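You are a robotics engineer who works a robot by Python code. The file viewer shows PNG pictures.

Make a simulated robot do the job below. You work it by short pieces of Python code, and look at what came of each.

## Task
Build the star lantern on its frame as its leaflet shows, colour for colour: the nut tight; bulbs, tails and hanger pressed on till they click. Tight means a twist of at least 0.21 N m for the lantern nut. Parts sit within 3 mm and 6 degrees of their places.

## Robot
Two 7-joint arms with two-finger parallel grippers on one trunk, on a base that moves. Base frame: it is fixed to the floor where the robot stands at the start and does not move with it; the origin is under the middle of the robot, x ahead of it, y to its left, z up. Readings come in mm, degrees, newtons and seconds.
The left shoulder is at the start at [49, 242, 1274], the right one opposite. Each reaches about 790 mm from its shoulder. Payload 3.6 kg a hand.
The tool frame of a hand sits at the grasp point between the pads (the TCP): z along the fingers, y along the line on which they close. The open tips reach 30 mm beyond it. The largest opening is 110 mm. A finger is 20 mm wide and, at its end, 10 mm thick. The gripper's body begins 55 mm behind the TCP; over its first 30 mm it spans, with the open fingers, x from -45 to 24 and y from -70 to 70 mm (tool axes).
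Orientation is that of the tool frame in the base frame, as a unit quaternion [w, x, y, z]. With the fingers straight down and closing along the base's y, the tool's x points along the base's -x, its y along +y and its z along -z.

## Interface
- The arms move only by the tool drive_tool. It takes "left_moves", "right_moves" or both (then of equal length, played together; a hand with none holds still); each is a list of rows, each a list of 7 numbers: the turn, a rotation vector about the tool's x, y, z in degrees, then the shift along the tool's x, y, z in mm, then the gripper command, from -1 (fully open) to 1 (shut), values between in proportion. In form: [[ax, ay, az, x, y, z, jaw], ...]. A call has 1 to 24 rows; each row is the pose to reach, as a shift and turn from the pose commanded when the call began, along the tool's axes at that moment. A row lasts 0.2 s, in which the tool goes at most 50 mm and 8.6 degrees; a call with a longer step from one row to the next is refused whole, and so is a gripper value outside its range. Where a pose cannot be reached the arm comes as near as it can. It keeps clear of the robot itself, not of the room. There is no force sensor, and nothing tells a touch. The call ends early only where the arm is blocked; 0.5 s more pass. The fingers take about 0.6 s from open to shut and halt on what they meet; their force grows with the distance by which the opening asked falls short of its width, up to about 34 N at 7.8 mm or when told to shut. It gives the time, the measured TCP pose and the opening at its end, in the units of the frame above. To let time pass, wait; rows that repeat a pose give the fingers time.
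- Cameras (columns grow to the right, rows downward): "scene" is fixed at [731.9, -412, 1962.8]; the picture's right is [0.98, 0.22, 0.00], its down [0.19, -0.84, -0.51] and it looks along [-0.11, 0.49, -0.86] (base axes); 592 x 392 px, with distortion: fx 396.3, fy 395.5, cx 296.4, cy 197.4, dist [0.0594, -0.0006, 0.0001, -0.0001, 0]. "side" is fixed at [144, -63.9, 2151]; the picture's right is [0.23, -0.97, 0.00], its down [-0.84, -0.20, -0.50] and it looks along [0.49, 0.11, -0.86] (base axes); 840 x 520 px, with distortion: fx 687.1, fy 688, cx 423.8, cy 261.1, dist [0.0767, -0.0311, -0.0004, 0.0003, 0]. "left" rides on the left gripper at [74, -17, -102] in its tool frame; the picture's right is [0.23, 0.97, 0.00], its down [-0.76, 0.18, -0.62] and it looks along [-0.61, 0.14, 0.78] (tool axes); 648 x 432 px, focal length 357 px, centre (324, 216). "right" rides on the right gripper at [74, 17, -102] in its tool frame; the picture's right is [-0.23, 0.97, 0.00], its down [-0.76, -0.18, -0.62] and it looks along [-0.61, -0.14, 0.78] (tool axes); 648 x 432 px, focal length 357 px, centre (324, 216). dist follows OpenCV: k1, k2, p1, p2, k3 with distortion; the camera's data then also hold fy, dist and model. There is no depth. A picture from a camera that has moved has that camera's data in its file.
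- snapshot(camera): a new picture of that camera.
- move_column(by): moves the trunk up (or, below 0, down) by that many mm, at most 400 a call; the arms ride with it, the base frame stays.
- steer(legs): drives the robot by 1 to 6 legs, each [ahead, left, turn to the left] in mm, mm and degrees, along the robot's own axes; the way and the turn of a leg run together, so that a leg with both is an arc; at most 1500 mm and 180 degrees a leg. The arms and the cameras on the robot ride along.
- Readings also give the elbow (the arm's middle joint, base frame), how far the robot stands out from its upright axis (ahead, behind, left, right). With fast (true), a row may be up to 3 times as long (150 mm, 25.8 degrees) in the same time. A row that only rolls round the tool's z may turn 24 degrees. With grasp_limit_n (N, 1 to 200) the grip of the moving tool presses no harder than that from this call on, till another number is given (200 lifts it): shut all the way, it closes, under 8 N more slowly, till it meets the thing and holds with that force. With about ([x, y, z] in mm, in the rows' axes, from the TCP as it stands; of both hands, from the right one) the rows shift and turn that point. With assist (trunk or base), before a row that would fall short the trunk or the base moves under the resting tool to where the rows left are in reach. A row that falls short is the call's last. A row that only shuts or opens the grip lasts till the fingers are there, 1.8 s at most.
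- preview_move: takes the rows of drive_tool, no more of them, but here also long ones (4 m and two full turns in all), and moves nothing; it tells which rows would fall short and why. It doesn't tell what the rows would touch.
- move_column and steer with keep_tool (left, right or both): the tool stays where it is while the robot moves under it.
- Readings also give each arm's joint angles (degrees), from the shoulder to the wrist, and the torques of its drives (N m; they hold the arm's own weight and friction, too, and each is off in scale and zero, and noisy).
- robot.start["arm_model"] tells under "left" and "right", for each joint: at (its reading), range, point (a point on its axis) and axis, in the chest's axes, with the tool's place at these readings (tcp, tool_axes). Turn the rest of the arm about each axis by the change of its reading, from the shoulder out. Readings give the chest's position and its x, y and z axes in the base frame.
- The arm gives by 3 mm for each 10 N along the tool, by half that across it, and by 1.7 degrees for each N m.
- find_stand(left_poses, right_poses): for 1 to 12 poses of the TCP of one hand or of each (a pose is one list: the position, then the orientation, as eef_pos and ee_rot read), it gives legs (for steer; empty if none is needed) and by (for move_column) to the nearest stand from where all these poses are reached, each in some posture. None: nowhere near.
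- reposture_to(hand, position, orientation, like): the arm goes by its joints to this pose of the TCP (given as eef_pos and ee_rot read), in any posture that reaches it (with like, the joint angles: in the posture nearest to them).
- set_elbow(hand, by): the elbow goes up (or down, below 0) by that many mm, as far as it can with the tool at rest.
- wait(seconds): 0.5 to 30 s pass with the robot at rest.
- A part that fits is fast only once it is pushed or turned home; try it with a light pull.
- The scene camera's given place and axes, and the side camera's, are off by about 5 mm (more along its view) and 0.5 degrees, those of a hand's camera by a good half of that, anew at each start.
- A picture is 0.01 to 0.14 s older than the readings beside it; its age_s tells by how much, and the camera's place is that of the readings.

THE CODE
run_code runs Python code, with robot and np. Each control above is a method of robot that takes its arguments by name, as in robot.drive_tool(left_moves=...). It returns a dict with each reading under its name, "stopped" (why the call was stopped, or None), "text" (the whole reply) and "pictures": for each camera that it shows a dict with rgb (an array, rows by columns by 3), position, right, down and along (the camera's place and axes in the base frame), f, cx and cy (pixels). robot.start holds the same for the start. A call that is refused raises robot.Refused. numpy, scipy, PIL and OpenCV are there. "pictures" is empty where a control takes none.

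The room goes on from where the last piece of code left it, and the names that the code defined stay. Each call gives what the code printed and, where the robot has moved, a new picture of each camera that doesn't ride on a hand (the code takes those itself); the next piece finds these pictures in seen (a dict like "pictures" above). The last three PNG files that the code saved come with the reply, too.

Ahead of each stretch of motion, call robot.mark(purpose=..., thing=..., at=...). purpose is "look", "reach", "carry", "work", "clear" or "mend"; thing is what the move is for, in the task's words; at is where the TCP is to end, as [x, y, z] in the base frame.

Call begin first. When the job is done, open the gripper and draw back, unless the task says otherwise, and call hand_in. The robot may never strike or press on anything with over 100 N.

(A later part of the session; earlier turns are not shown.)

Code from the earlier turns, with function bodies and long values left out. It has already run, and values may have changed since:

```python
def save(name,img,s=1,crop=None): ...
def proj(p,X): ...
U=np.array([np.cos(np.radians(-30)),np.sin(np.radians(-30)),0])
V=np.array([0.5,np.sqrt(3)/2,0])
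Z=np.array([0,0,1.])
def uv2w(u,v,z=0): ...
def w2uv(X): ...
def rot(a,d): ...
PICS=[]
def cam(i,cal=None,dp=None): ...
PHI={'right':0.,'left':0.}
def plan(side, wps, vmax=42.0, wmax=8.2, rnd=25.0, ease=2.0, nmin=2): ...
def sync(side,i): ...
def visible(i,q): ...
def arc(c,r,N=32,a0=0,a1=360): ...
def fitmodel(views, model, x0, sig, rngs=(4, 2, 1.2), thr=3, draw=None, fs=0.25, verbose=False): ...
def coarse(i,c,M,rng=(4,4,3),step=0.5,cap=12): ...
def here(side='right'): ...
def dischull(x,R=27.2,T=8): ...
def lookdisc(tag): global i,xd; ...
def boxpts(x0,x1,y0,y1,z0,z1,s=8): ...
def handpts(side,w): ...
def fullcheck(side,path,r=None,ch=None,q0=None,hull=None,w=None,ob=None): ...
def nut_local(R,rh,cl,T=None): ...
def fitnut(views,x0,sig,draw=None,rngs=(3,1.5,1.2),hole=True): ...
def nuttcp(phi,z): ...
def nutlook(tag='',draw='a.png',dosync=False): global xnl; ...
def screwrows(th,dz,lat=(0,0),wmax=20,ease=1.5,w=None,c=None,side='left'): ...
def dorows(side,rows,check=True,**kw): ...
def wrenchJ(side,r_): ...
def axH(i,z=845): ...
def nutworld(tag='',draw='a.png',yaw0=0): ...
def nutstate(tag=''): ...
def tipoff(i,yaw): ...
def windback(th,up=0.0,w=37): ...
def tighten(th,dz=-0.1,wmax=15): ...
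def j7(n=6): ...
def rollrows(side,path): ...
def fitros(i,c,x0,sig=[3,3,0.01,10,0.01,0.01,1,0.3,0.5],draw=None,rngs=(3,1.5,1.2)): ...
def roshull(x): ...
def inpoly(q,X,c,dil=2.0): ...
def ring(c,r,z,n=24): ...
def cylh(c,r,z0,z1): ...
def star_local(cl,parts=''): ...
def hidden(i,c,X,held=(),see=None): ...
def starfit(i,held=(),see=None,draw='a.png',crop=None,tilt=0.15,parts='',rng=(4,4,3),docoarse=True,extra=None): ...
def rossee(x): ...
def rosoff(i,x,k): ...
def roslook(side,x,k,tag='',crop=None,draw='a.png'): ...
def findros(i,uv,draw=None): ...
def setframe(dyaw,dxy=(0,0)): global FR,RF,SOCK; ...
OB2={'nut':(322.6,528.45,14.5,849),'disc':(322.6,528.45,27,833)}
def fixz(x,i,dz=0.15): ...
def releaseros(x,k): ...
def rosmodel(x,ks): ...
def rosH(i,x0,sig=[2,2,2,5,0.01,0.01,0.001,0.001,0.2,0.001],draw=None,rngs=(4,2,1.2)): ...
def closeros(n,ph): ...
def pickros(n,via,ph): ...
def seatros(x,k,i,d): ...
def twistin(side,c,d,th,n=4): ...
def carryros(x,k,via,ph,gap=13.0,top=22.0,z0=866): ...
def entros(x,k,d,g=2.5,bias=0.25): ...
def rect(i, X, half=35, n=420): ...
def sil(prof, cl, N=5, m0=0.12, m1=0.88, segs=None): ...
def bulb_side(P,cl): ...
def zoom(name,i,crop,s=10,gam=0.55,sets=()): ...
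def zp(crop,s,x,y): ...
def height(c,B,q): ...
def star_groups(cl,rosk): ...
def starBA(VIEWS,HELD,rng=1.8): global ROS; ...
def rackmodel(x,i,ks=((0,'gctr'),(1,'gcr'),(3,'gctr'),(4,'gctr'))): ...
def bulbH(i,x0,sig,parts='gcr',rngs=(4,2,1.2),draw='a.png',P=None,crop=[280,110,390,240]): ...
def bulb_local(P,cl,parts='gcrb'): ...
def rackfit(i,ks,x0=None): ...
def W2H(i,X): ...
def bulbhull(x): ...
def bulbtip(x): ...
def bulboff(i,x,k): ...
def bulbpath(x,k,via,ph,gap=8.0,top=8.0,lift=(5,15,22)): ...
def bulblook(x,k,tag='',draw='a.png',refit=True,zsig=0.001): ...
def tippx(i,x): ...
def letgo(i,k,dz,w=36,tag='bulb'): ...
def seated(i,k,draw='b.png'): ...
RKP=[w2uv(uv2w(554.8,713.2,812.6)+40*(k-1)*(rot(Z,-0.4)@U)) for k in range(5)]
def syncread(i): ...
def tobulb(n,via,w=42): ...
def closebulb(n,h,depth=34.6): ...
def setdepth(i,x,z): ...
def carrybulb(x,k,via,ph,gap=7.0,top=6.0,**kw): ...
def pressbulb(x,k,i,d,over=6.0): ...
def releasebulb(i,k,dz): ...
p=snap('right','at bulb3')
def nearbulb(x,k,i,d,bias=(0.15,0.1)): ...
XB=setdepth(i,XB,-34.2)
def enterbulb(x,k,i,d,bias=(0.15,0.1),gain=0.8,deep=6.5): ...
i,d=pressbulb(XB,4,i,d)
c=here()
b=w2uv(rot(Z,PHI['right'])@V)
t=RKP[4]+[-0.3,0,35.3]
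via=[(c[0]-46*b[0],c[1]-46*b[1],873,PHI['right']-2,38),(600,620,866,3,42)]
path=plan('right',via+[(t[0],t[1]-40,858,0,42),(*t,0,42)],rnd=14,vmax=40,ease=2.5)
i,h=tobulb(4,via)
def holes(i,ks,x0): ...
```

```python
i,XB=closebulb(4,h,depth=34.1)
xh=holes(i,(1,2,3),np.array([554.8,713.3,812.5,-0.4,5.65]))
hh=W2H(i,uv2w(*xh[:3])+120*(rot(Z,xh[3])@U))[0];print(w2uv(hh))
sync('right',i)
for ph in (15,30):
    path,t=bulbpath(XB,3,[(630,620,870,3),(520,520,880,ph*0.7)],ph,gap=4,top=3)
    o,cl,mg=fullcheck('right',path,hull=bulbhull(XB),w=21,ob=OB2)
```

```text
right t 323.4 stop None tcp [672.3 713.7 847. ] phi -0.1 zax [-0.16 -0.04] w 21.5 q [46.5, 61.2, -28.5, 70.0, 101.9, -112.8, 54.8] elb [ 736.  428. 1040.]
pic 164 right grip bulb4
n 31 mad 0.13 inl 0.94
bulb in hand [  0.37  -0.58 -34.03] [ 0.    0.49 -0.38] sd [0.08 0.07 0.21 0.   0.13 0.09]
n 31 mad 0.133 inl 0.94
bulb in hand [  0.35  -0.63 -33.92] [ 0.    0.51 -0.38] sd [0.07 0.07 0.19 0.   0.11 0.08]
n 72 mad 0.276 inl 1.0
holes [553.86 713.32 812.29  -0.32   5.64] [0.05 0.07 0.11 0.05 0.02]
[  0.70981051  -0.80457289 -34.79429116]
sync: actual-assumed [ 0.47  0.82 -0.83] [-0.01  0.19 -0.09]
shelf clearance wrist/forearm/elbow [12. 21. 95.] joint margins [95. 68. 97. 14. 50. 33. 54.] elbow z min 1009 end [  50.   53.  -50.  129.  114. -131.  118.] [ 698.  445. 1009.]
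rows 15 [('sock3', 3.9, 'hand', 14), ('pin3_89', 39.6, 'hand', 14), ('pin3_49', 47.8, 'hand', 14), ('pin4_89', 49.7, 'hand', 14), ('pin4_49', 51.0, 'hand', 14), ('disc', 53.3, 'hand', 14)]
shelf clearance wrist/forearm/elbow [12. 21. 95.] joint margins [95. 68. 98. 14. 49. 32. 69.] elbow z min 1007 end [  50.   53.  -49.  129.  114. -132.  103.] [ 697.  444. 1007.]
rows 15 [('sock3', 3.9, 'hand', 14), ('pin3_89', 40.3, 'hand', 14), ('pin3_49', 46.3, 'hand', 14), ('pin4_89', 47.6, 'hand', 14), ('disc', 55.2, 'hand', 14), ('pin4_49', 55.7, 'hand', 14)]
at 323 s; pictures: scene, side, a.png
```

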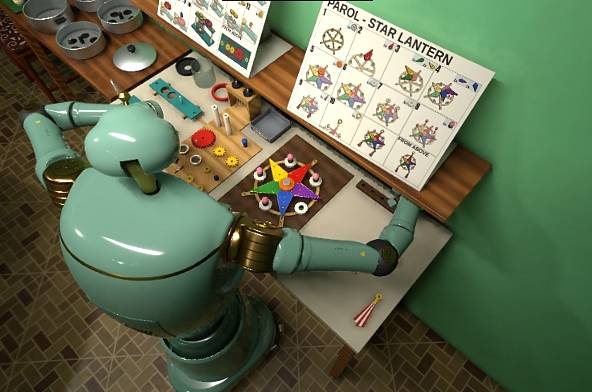

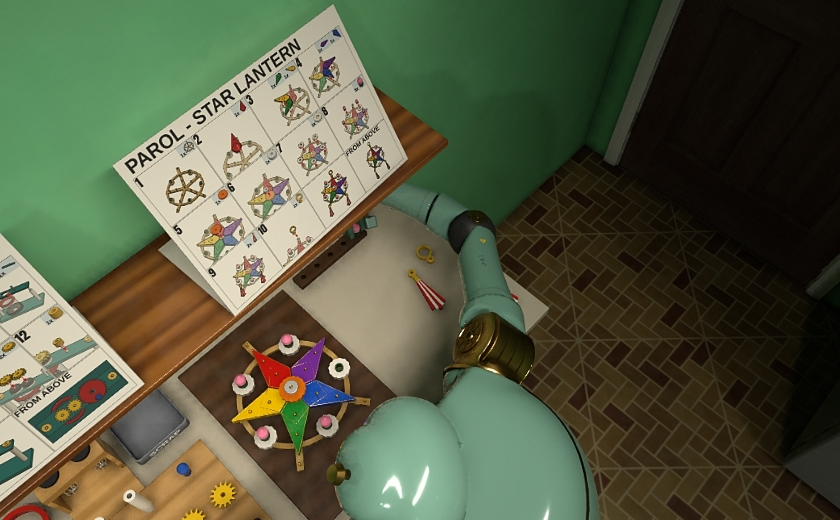

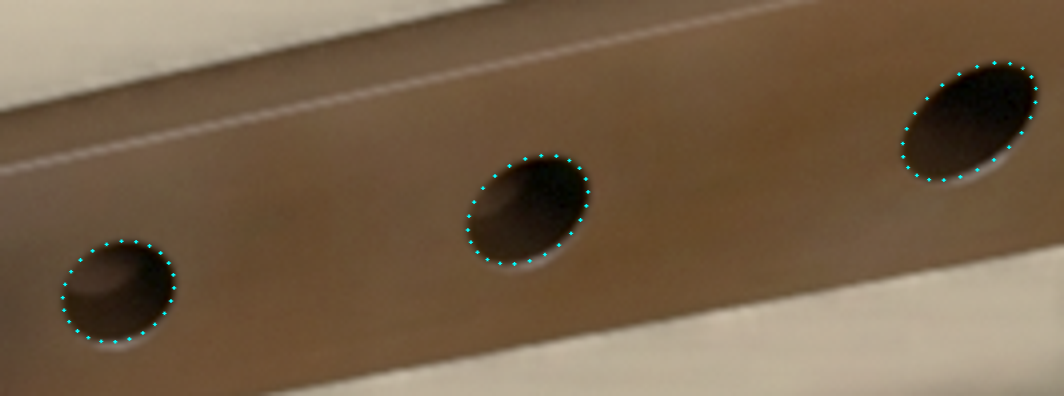

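```python
STEM=8.0
XB=setdepth(i,XB,-34.4)
i,d=carrybulb(XB,3,[(630,620,868,3),(520,520,878,18)],25,gap=7,top=3)
i,d=nearbulb(XB,3,i,d)
print(d)
```

```text
n 32 mad 0.156 inl 0.91
bulb in hand [  0.42  -0.42 -34.4 ] [ 0.    0.32 -0.35] sd [0.04 0.03 0.   0.   0.08 0.08]
shelf clearance wrist/forearm/elbow [14. 23. 95.] joint margins [95. 69. 97. 14. 50. 32. 64.] elbow z min 1008 end [  50.   53.  -50.  129.  114. -132.  108.] [ 698.  444. 1008.]
rows 15 [('sock3', 7.0, 'hand', 14), ('pin3_89', 39.5, 'hand', 14), ('pin3_49', 46.3, 'hand', 14), ('pin4_89', 48.9, 'hand', 14), ('pin4_49', 53.9, 'hand', 14), ('disc', 54.3, 'hand', 14)]
right t 327.3 stop None tcp [419.  494.6 879.2] phi 24.89 zax [-0.07 -0.22] w 21.5 q [49.9, 52.8, -49.7, 129.0, 114.5, -132.0, 108.7] elb [ 696.  444. 1006.]
pic 165 right bulb hover
sd [0.01 0.02 0.02 0.01 0.02 0.01]
n 433 mad 0.151 inl 0.95
hand [418.17 494.77 878.48] 24.45 dp [-0.25  0.44 -0.52] [-0.06  0.01 -0.42]
offset [-0.13 -1.47  9.08] actual-cmd [-0.1  -1.31  2.08] [10.29, 5.11, 6.92, 2.0, -0.17, -0.03, -0.22]
tip in hand [0.1  0.22]
sync: actual-assumed [-0.1  -1.31  2.08] [-0.21  0.03 -0.55]
right t 328.4 stop None tcp [418.7 498.1 870.9] phi 24.73 zax [-0.07 -0.22] w 21.5 q [48.4, 52.5, -49.2, 128.1, 112.5, -131.1, 106.9] elb [ 696.  441. 1004.]
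pic 166 right bulb near
sd [0.02 0.03 0.04 0.02 0.04 0.02]
n 407 mad 0.293 inl 0.94
hand [418.51 497.15 870.75] 24.43 dp [ 0.02 -0.99 -0.51] [-0.06 -0.01 -0.27]
offset [0.23 0.89 1.35] actual-cmd [ 0.06  0.81 -1.05] [10.1, 4.77, 7.07, 2.25, -0.24, 0.0, -0.21]
[0.23340335 0.89256708 1.35056792]
at 328 s; pictures: scene, side, a.png, b.png
```

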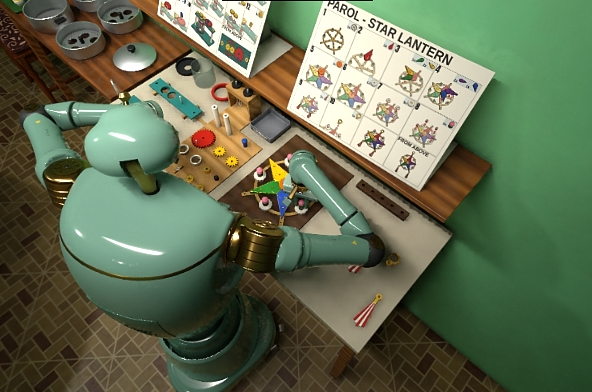

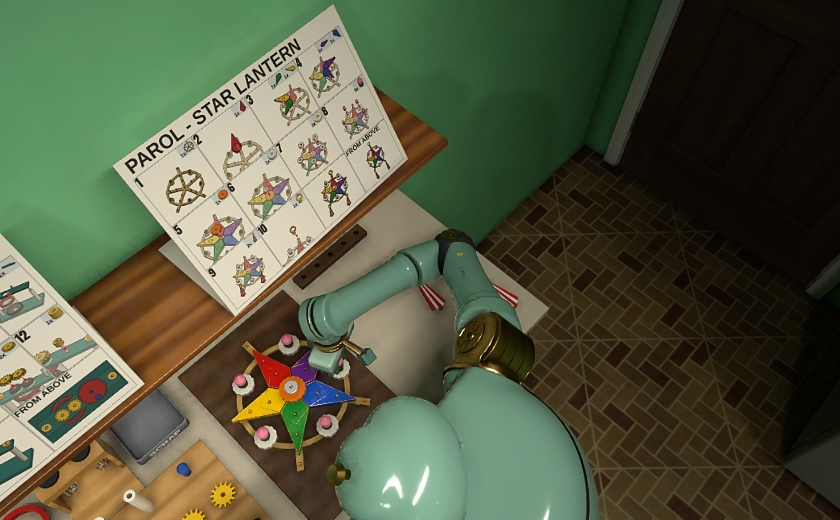

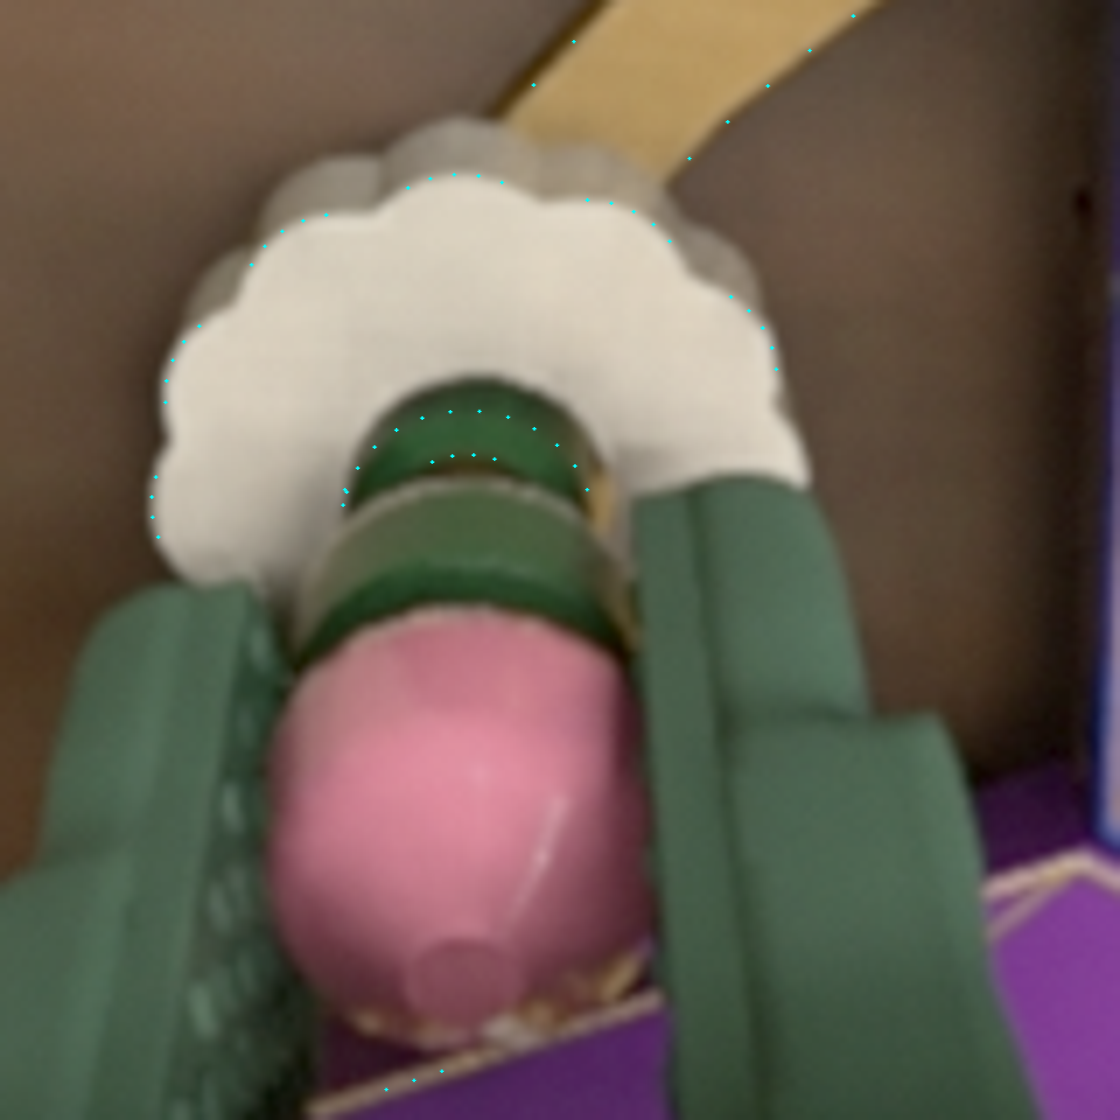

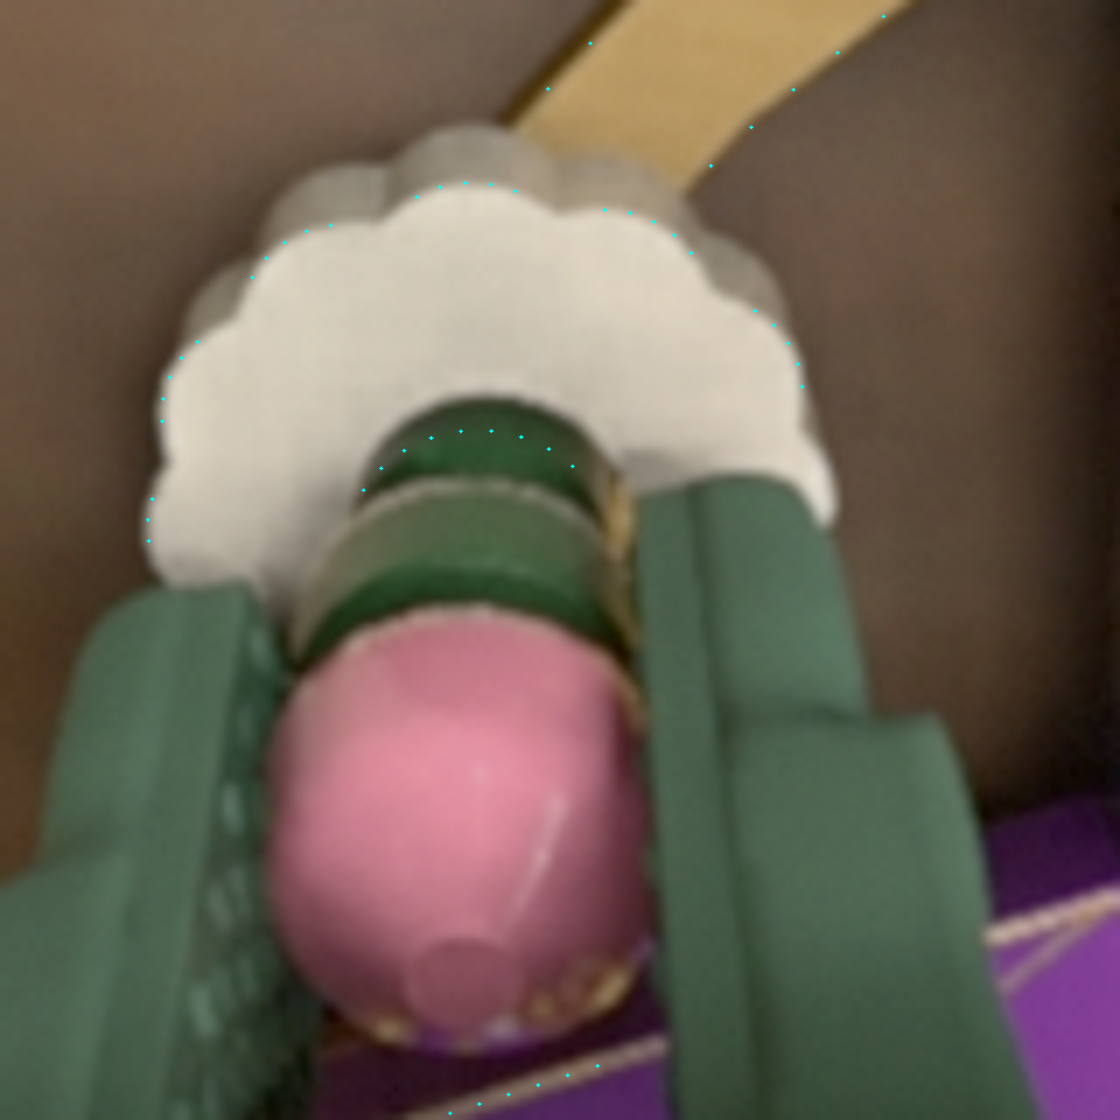

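```python
i,d=enterbulb(XB,3,i,d,bias=(-0.25,0.15),gain=0.95,deep=2.8)
```

```text
sync: actual-assumed [ 0.06  0.81 -1.05] [-0.03 -0.03 -0.02]
right t 329.5 stop None tcp [418.4 497.5 866.6] phi 24.89 zax [-0.07 -0.22] w 21.5 q [47.5, 52.3, -49.1, 128.0, 111.3, -130.7, 106.5] elb [698. 443. 999.]
pic 167 right bulb in
sd [0.01 0.02 0.02 0.01 0.02 0.01]
n 384 mad 0.154 inl 0.95
hand [418.3  496.01 866.36] 24.43 dp [-0.87 -0.97  0.12] [-0.06 -0.05 -0.32]
offset [ 0.02 -0.24 -3.03] actual-cmd [ 0.25 -0.44 -0.23] [9.76, 5.12, 6.88, 2.59, -0.02, 0.12, -0.23]
tip in hand [0.03 0.18]
at 329 s; pictures: scene, side, a.png
```

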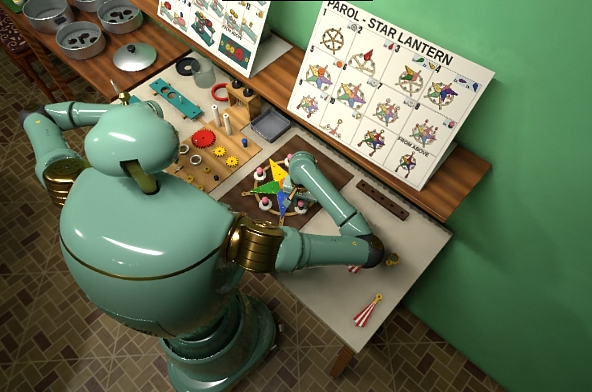

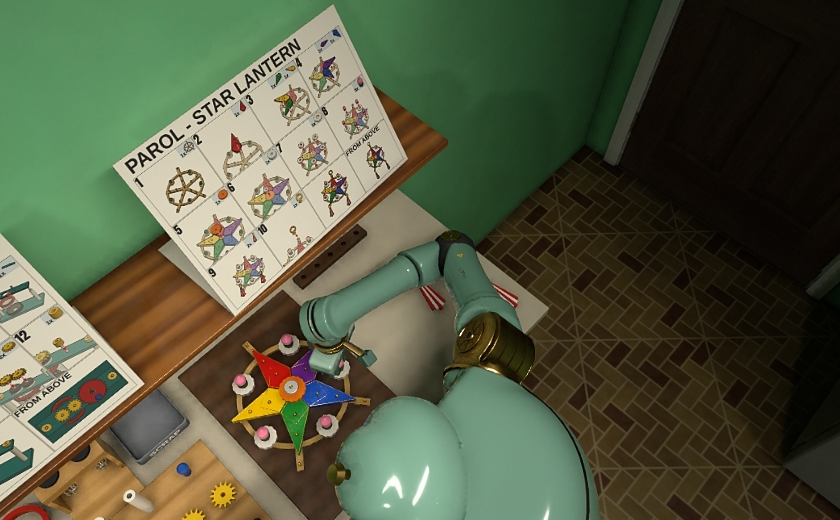

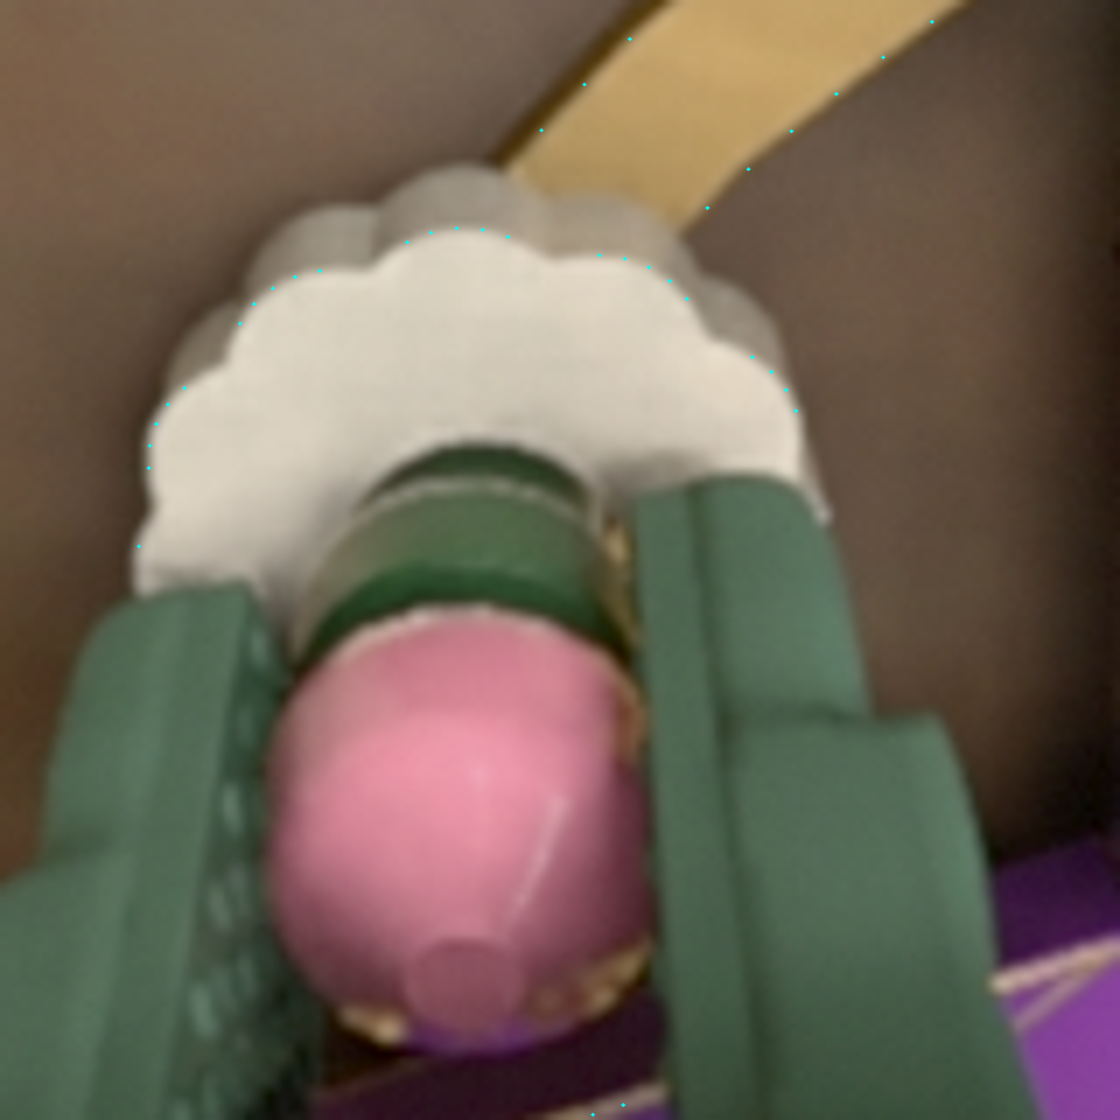

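```python
i,d=pressbulb(XB,3,i,d)
```

```text
right t 330.7 stop None tcp [419.2 497.2 862.4] phi 24.89 zax [0.03 0.11] w 21.5 q [46.5, 51.9, -48.8, 127.3, 109.6, -129.9, 105.1] elb [695. 437. 998.]
pic 168 right bulb pressed
sd [0.02 0.02 0.02 0.01 0.02 0.01]
n 364 mad 0.153 inl 0.96
hand [418.3  496.48 861.29] 24.48 dp [-0.4  -0.41 -0.89] [-0.09  0.06 -0.37]
offset [-0.04  0.39 -8.11] actual-cmd [ 0.18 -0.13  5.9 ] [6.48, 4.68, 2.92, 0.08, -0.39, 0.03, -0.16]
PRESSED collar gap -0.11 tip in hand [0.08 0.13]
right t 332.2 stop None tcp [417.8 497.2 864.2] phi 24.73 zax [ 0.11 -0.03] w 21.5 q [47.5, 52.2, -49.6, 127.7, 110.5, -130.2, 106.0] elb [ 695.  440. 1000.]
pic 169 right bulb pull
sd [0.03 0.03 0.04 0.02 0.04 0.02]
n 367 mad 0.289 inl 0.97
hand [418.45 496.44 861.28] 24.47 dp [ 0.31 -0.97 -2.78] [ 0.16  0.52 -0.24]
offset [-0.08  0.43 -8.13] actual-cmd [ 0.33 -0.17 -3.22] [10.43, 5.05, 7.5, 3.1, 0.2, 0.15, -0.21]
PULLED collar gap -0.13 tip in hand [0.13 0.17]
at 332 s; pictures: scene, side, a.png, b.png
```

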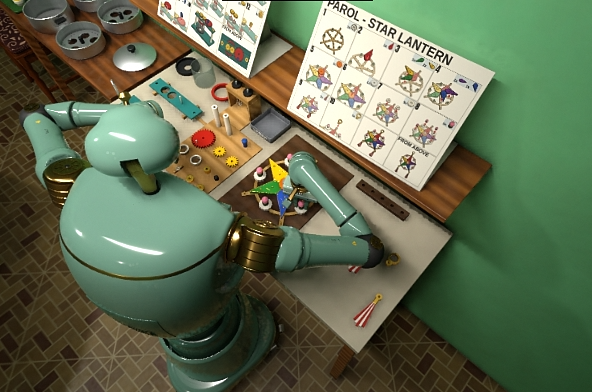

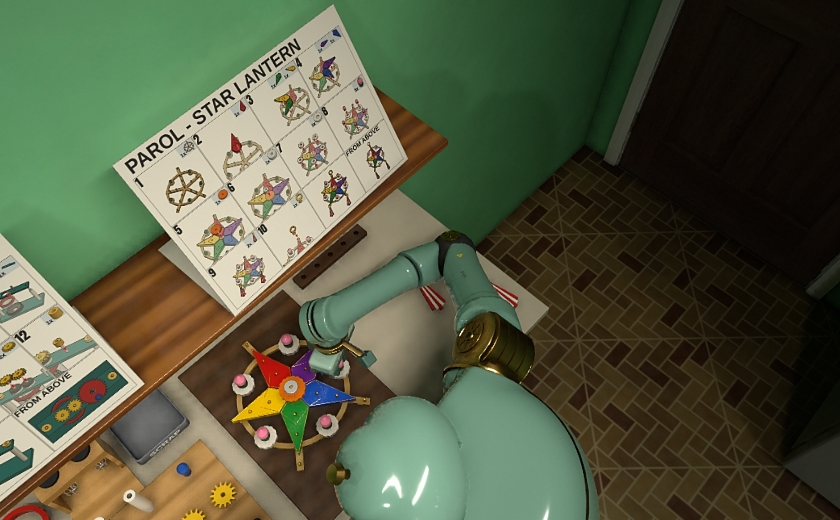

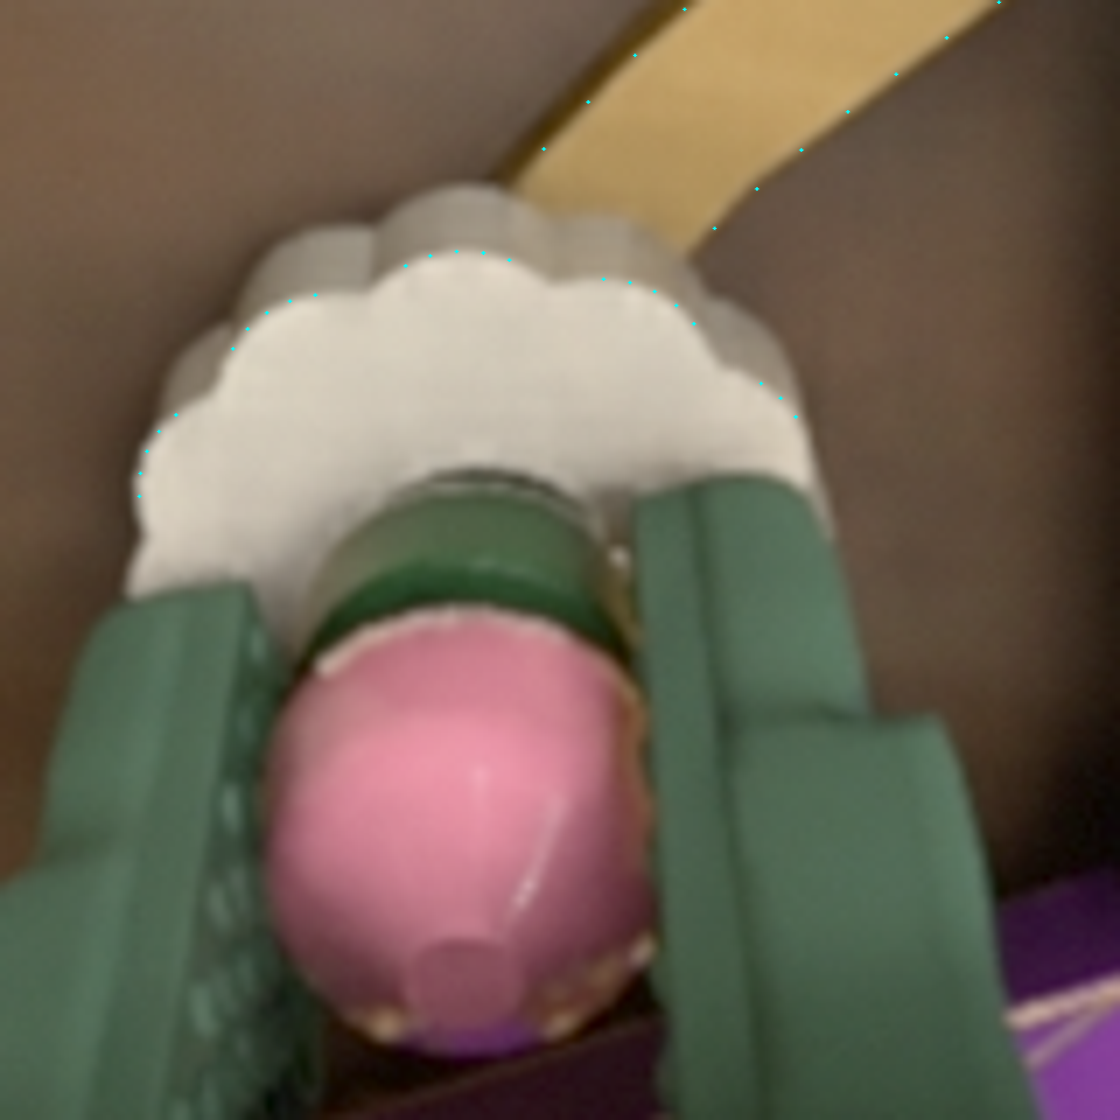

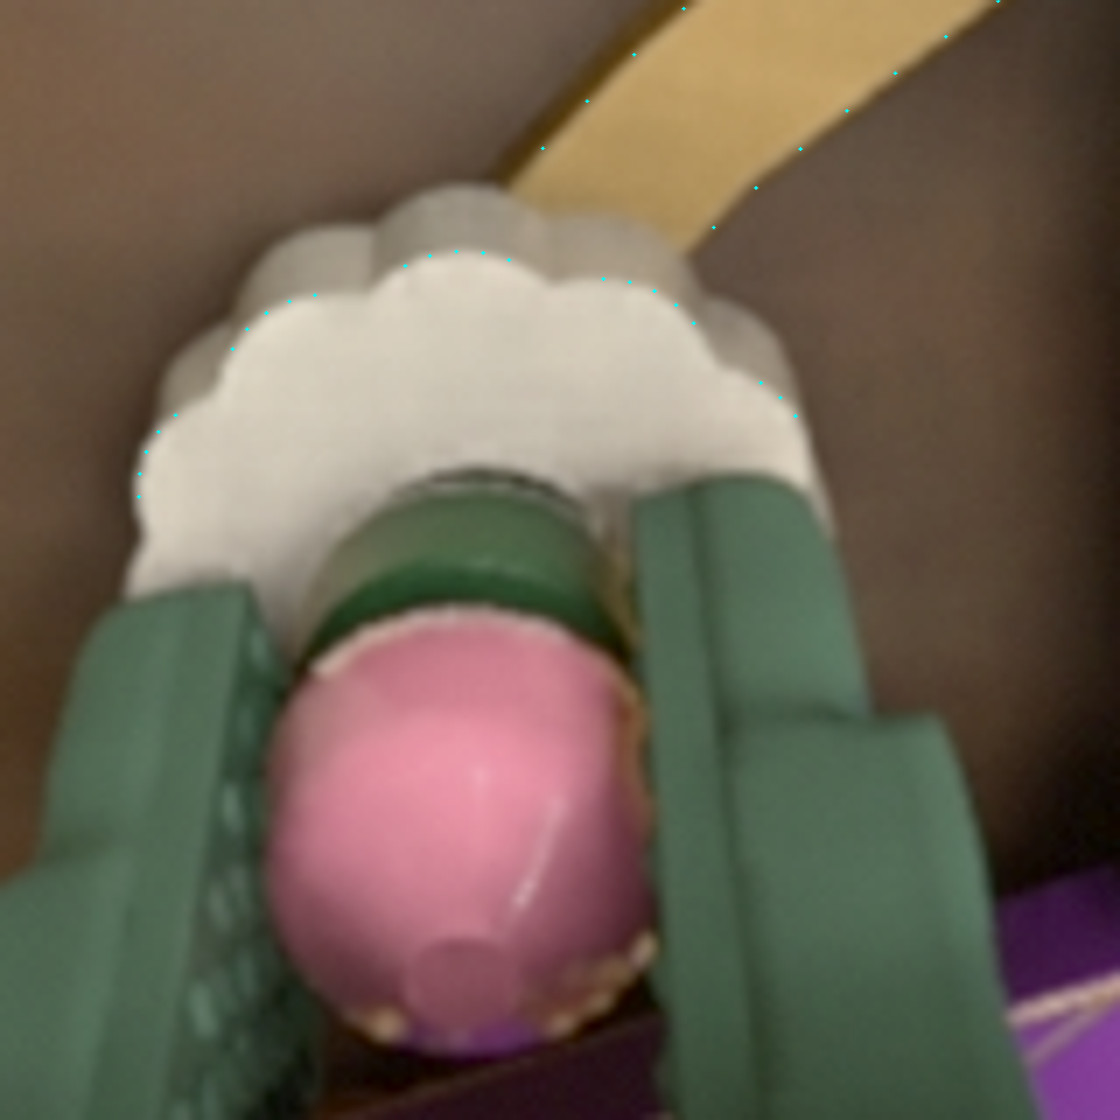

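```python
i=releasebulb(i,3,-3.0)
# pictures that show the tails / hanger
for j,p in enumerate(PICS):
    if p['cam'] in('right','left'):
        c=cam(j);out=[]
        for nm,X in(('t1',uv2w(686,535,806)),('t2',uv2w(784.7,425,806)),('h',uv2w(746,555,804))):
            if (X-c['position'])@c['along']>0:
                q=proj(c,X)
                if visible(j,q)[0]: out.append((nm,q[0].round().astype(int).tolist(),int(np.linalg.norm(X-c['position']))))
        if out: print(j,p['tag'],out)
p=PICS[6];save('b.png',p['rgb'],s=6,crop=[215,120,415,310])
```

```text
right t 333.1 stop None tcp [419.5 497.8 862.4] phi 24.73 zax [ 0.11 -0.03] w 36.2 q [47.0, 52.1, -49.3, 127.5, 109.9, -129.8, 105.3] elb [ 695.  439. 1000.]
pic 170 right bulb released
sd [0.01 0.02 0.02 0.01 0.02 0.01]
n 378 mad 0.155 inl 0.95
hand [418.3  496.62 861.37] 24.46 dp [-1.24 -1.35 -0.66] [-0.11  0.04 -0.31]
n 52 mad 0.447 inl 0.85
bulb in hand [  0.21  -0.74 -34.37] [ 0.  0. -0.] sd [0.07 0.06 0.   0.   0.   0.  ]
bulb vs seat (forward error = 0.7 x height error) [-0.05  0.04  0.  ]
0 high [('t1', [281, 210], 421), ('t2', [157, 144], 409), ('h', [239, 230], 452)]
4 hover red [('t2', [101, 217], 320)]
Traceback (most recent call last):
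  File "code204", line 9, in <module>
    if visible(j,q)[0]: out.append((nm,q[0].round().astype(int).tolist(),int(np.linalg.norm(X-c['position']))))
       ~~~~~~~^^^^^
  File "code20", line 17, in visible
    m=gmask(i);ok&=m[np.clip(np.round(q[:,1]).astype(int),0,H-1),np.clip(np.round(q[:,0]).astype(int),0,W-1)]==0
  File "code20", line 5, in gmask
    m=np.zeros((432,648),np.uint8);c=camtool(i);h=p['w']/2
                                                  ~^^^^^
KeyError: 'w'
at 333 s; pictures: scene, side, a.png
```

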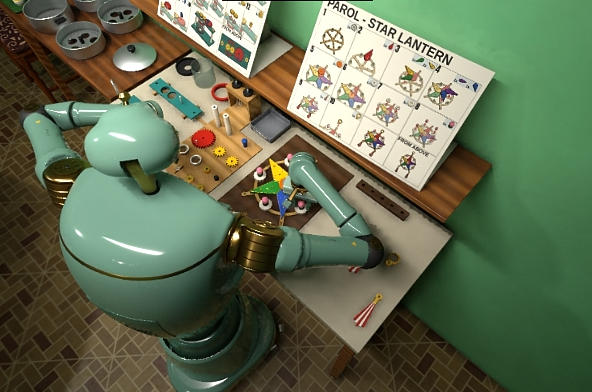

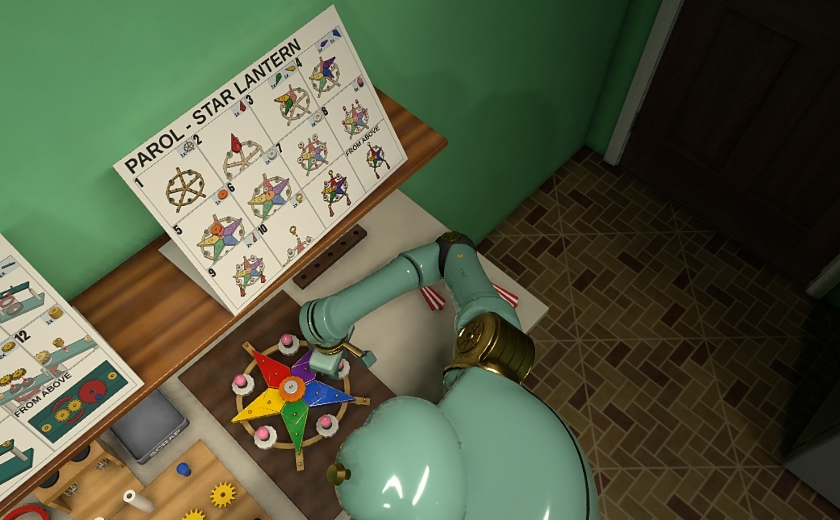

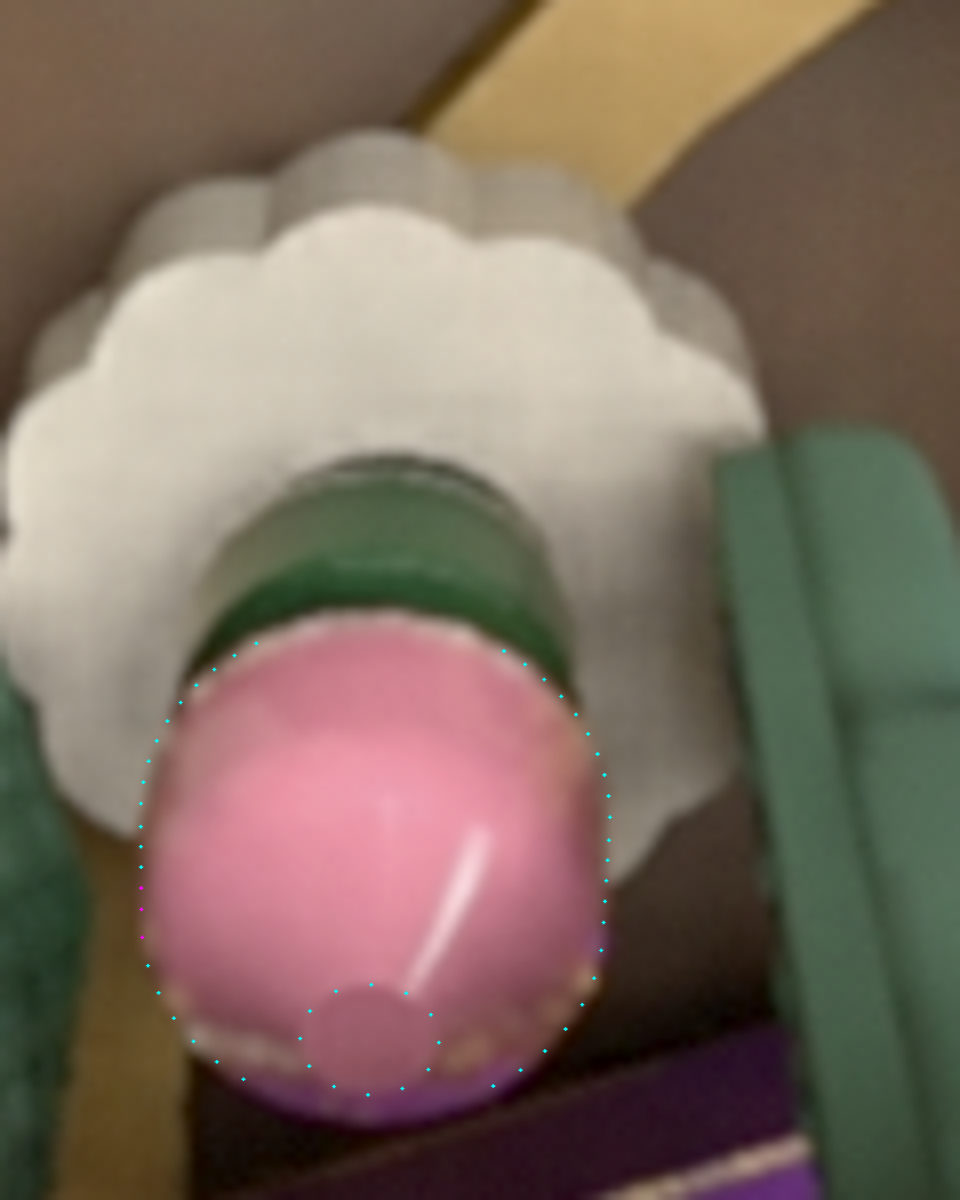

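```python
for j,p in enumerate(PICS):
    if p['cam'] in('right','left') and 'w' in p:
        c=cam(j);out=[]
        for nm,X in(('t1',uv2w(686,535,806)),('t2',uv2w(784.7,425,806)),('h',uv2w(746,555,804))):
            if (X-c['position'])@c['along']>0:
                q=proj(c,X)
                if visible(j,q)[0]: out.append((nm,q[0].round().astype(int).tolist(),int(np.linalg.norm(X-c['position']))))
        if out: print(j,p['tag'],out)
p=PICS[6];save('b.png',p['rgb'],s=6,crop=[215,120,415,310])
save('a.png',PICS[0]['rgb'],s=6,crop=[110,80,320,270])
save('c.png',PICS[118]['rgb'],s=2)
```

```text
0 high [('t1', [281, 210], 421), ('t2', [157, 144], 409), ('h', [239, 230], 452)]
4 hover red [('t2', [101, 217], 320)]
10 pre red [('t2', [68, 301], 281)]
26 grip blue [('t1', [538, 26], 145)]
at 333 s; pictures: b.png, a.png, c.png
```

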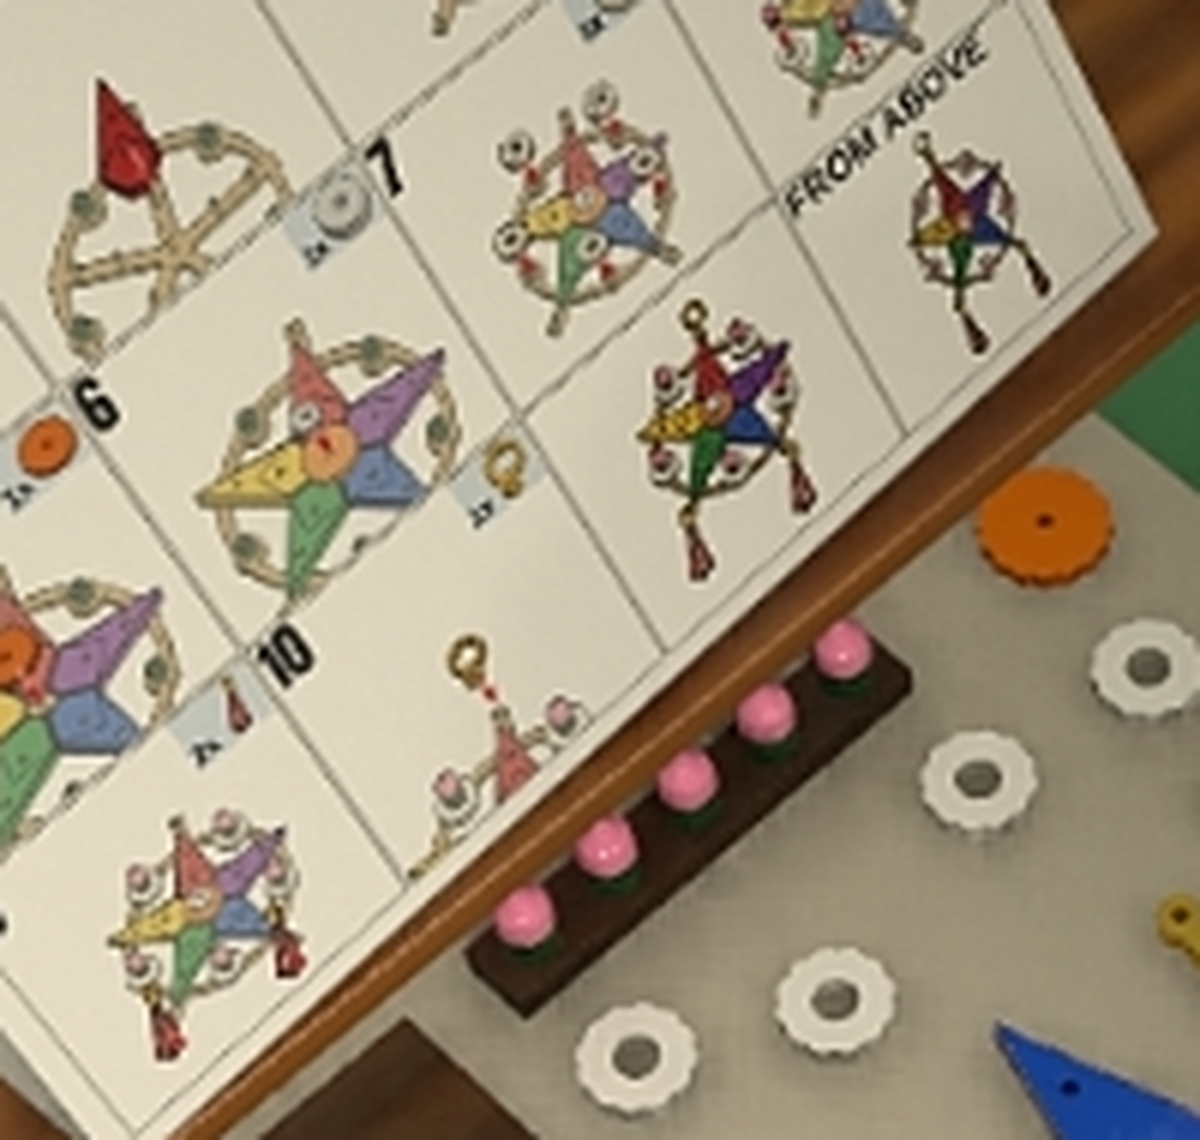

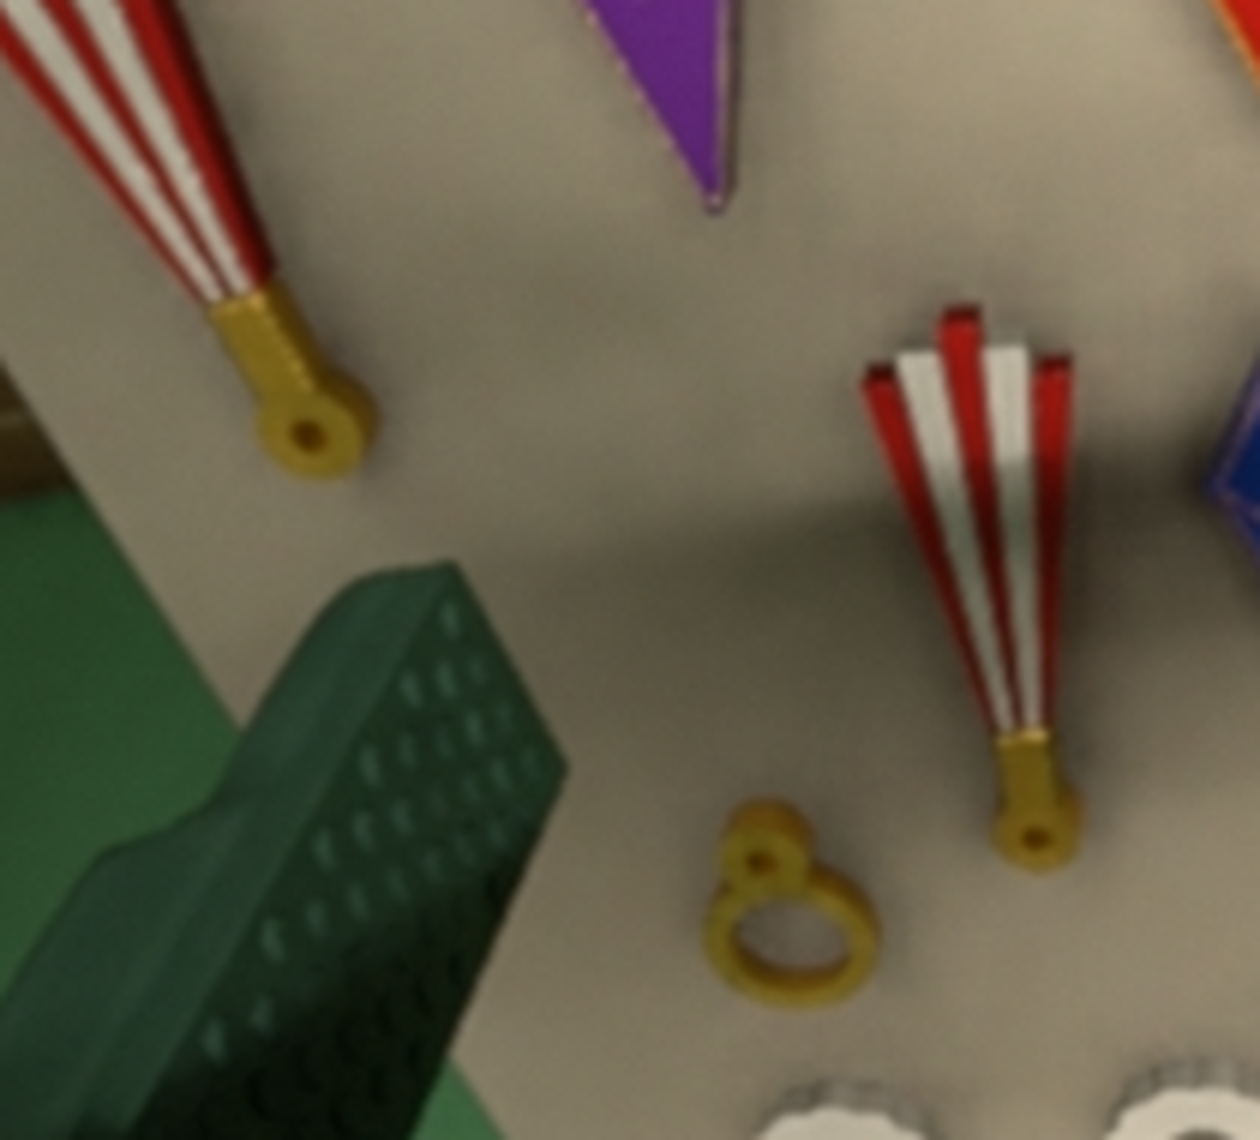

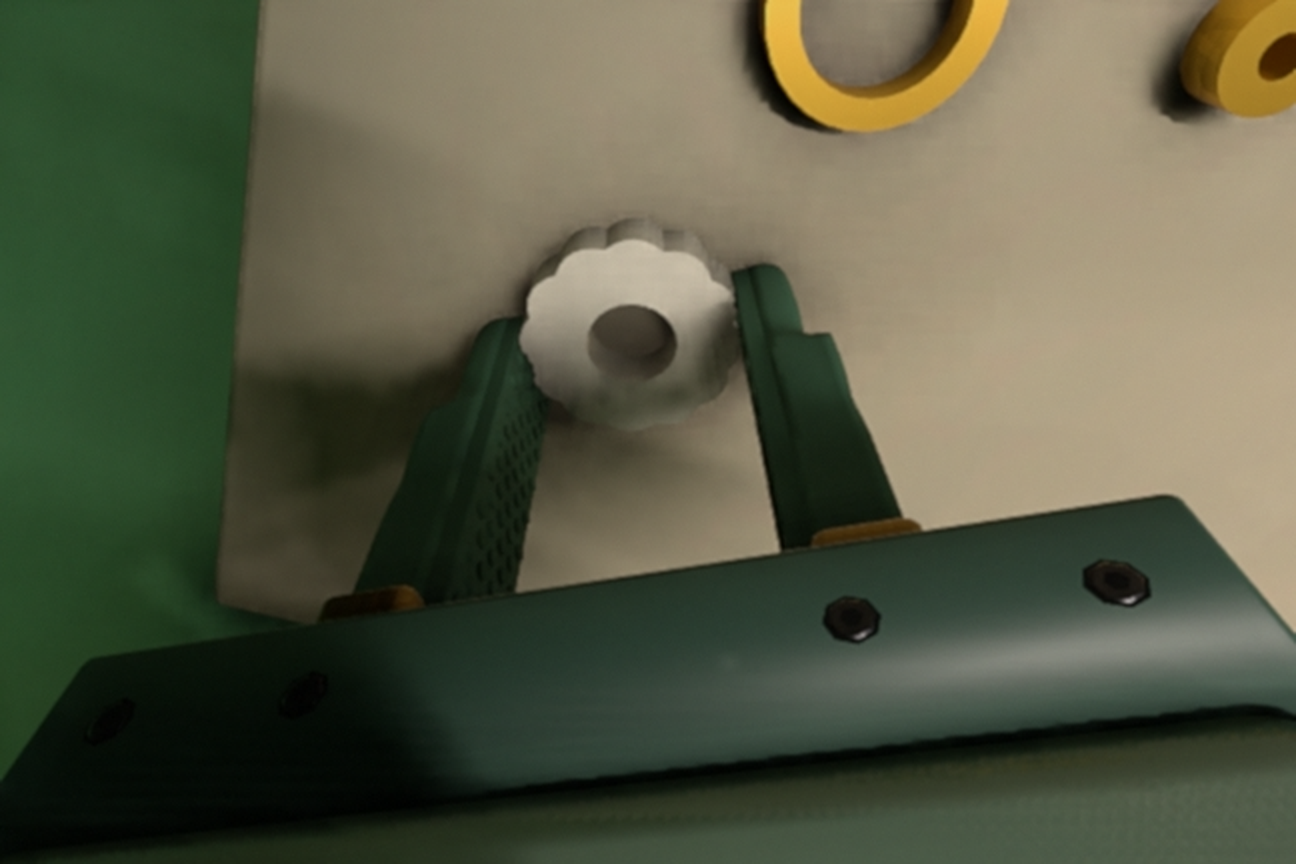

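```python
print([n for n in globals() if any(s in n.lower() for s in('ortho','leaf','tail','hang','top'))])
S=np.mean([robot.snapshot(camera='side')['pictures']['side']['rgb'].astype(float) for _ in range(8)],0)
Sc=np.mean([robot.snapshot(camera='scene')['pictures']['scene']['rgb'].astype(float) for _ in range(8)],0)
save('a.png',np.uint8(S),s=16,crop=[335,110,415,200])
save('b.png',np.uint8(Sc),s=18,crop=[385,125,455,195])
```

```text
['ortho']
at 333 s; pictures: a.png, b.png
```

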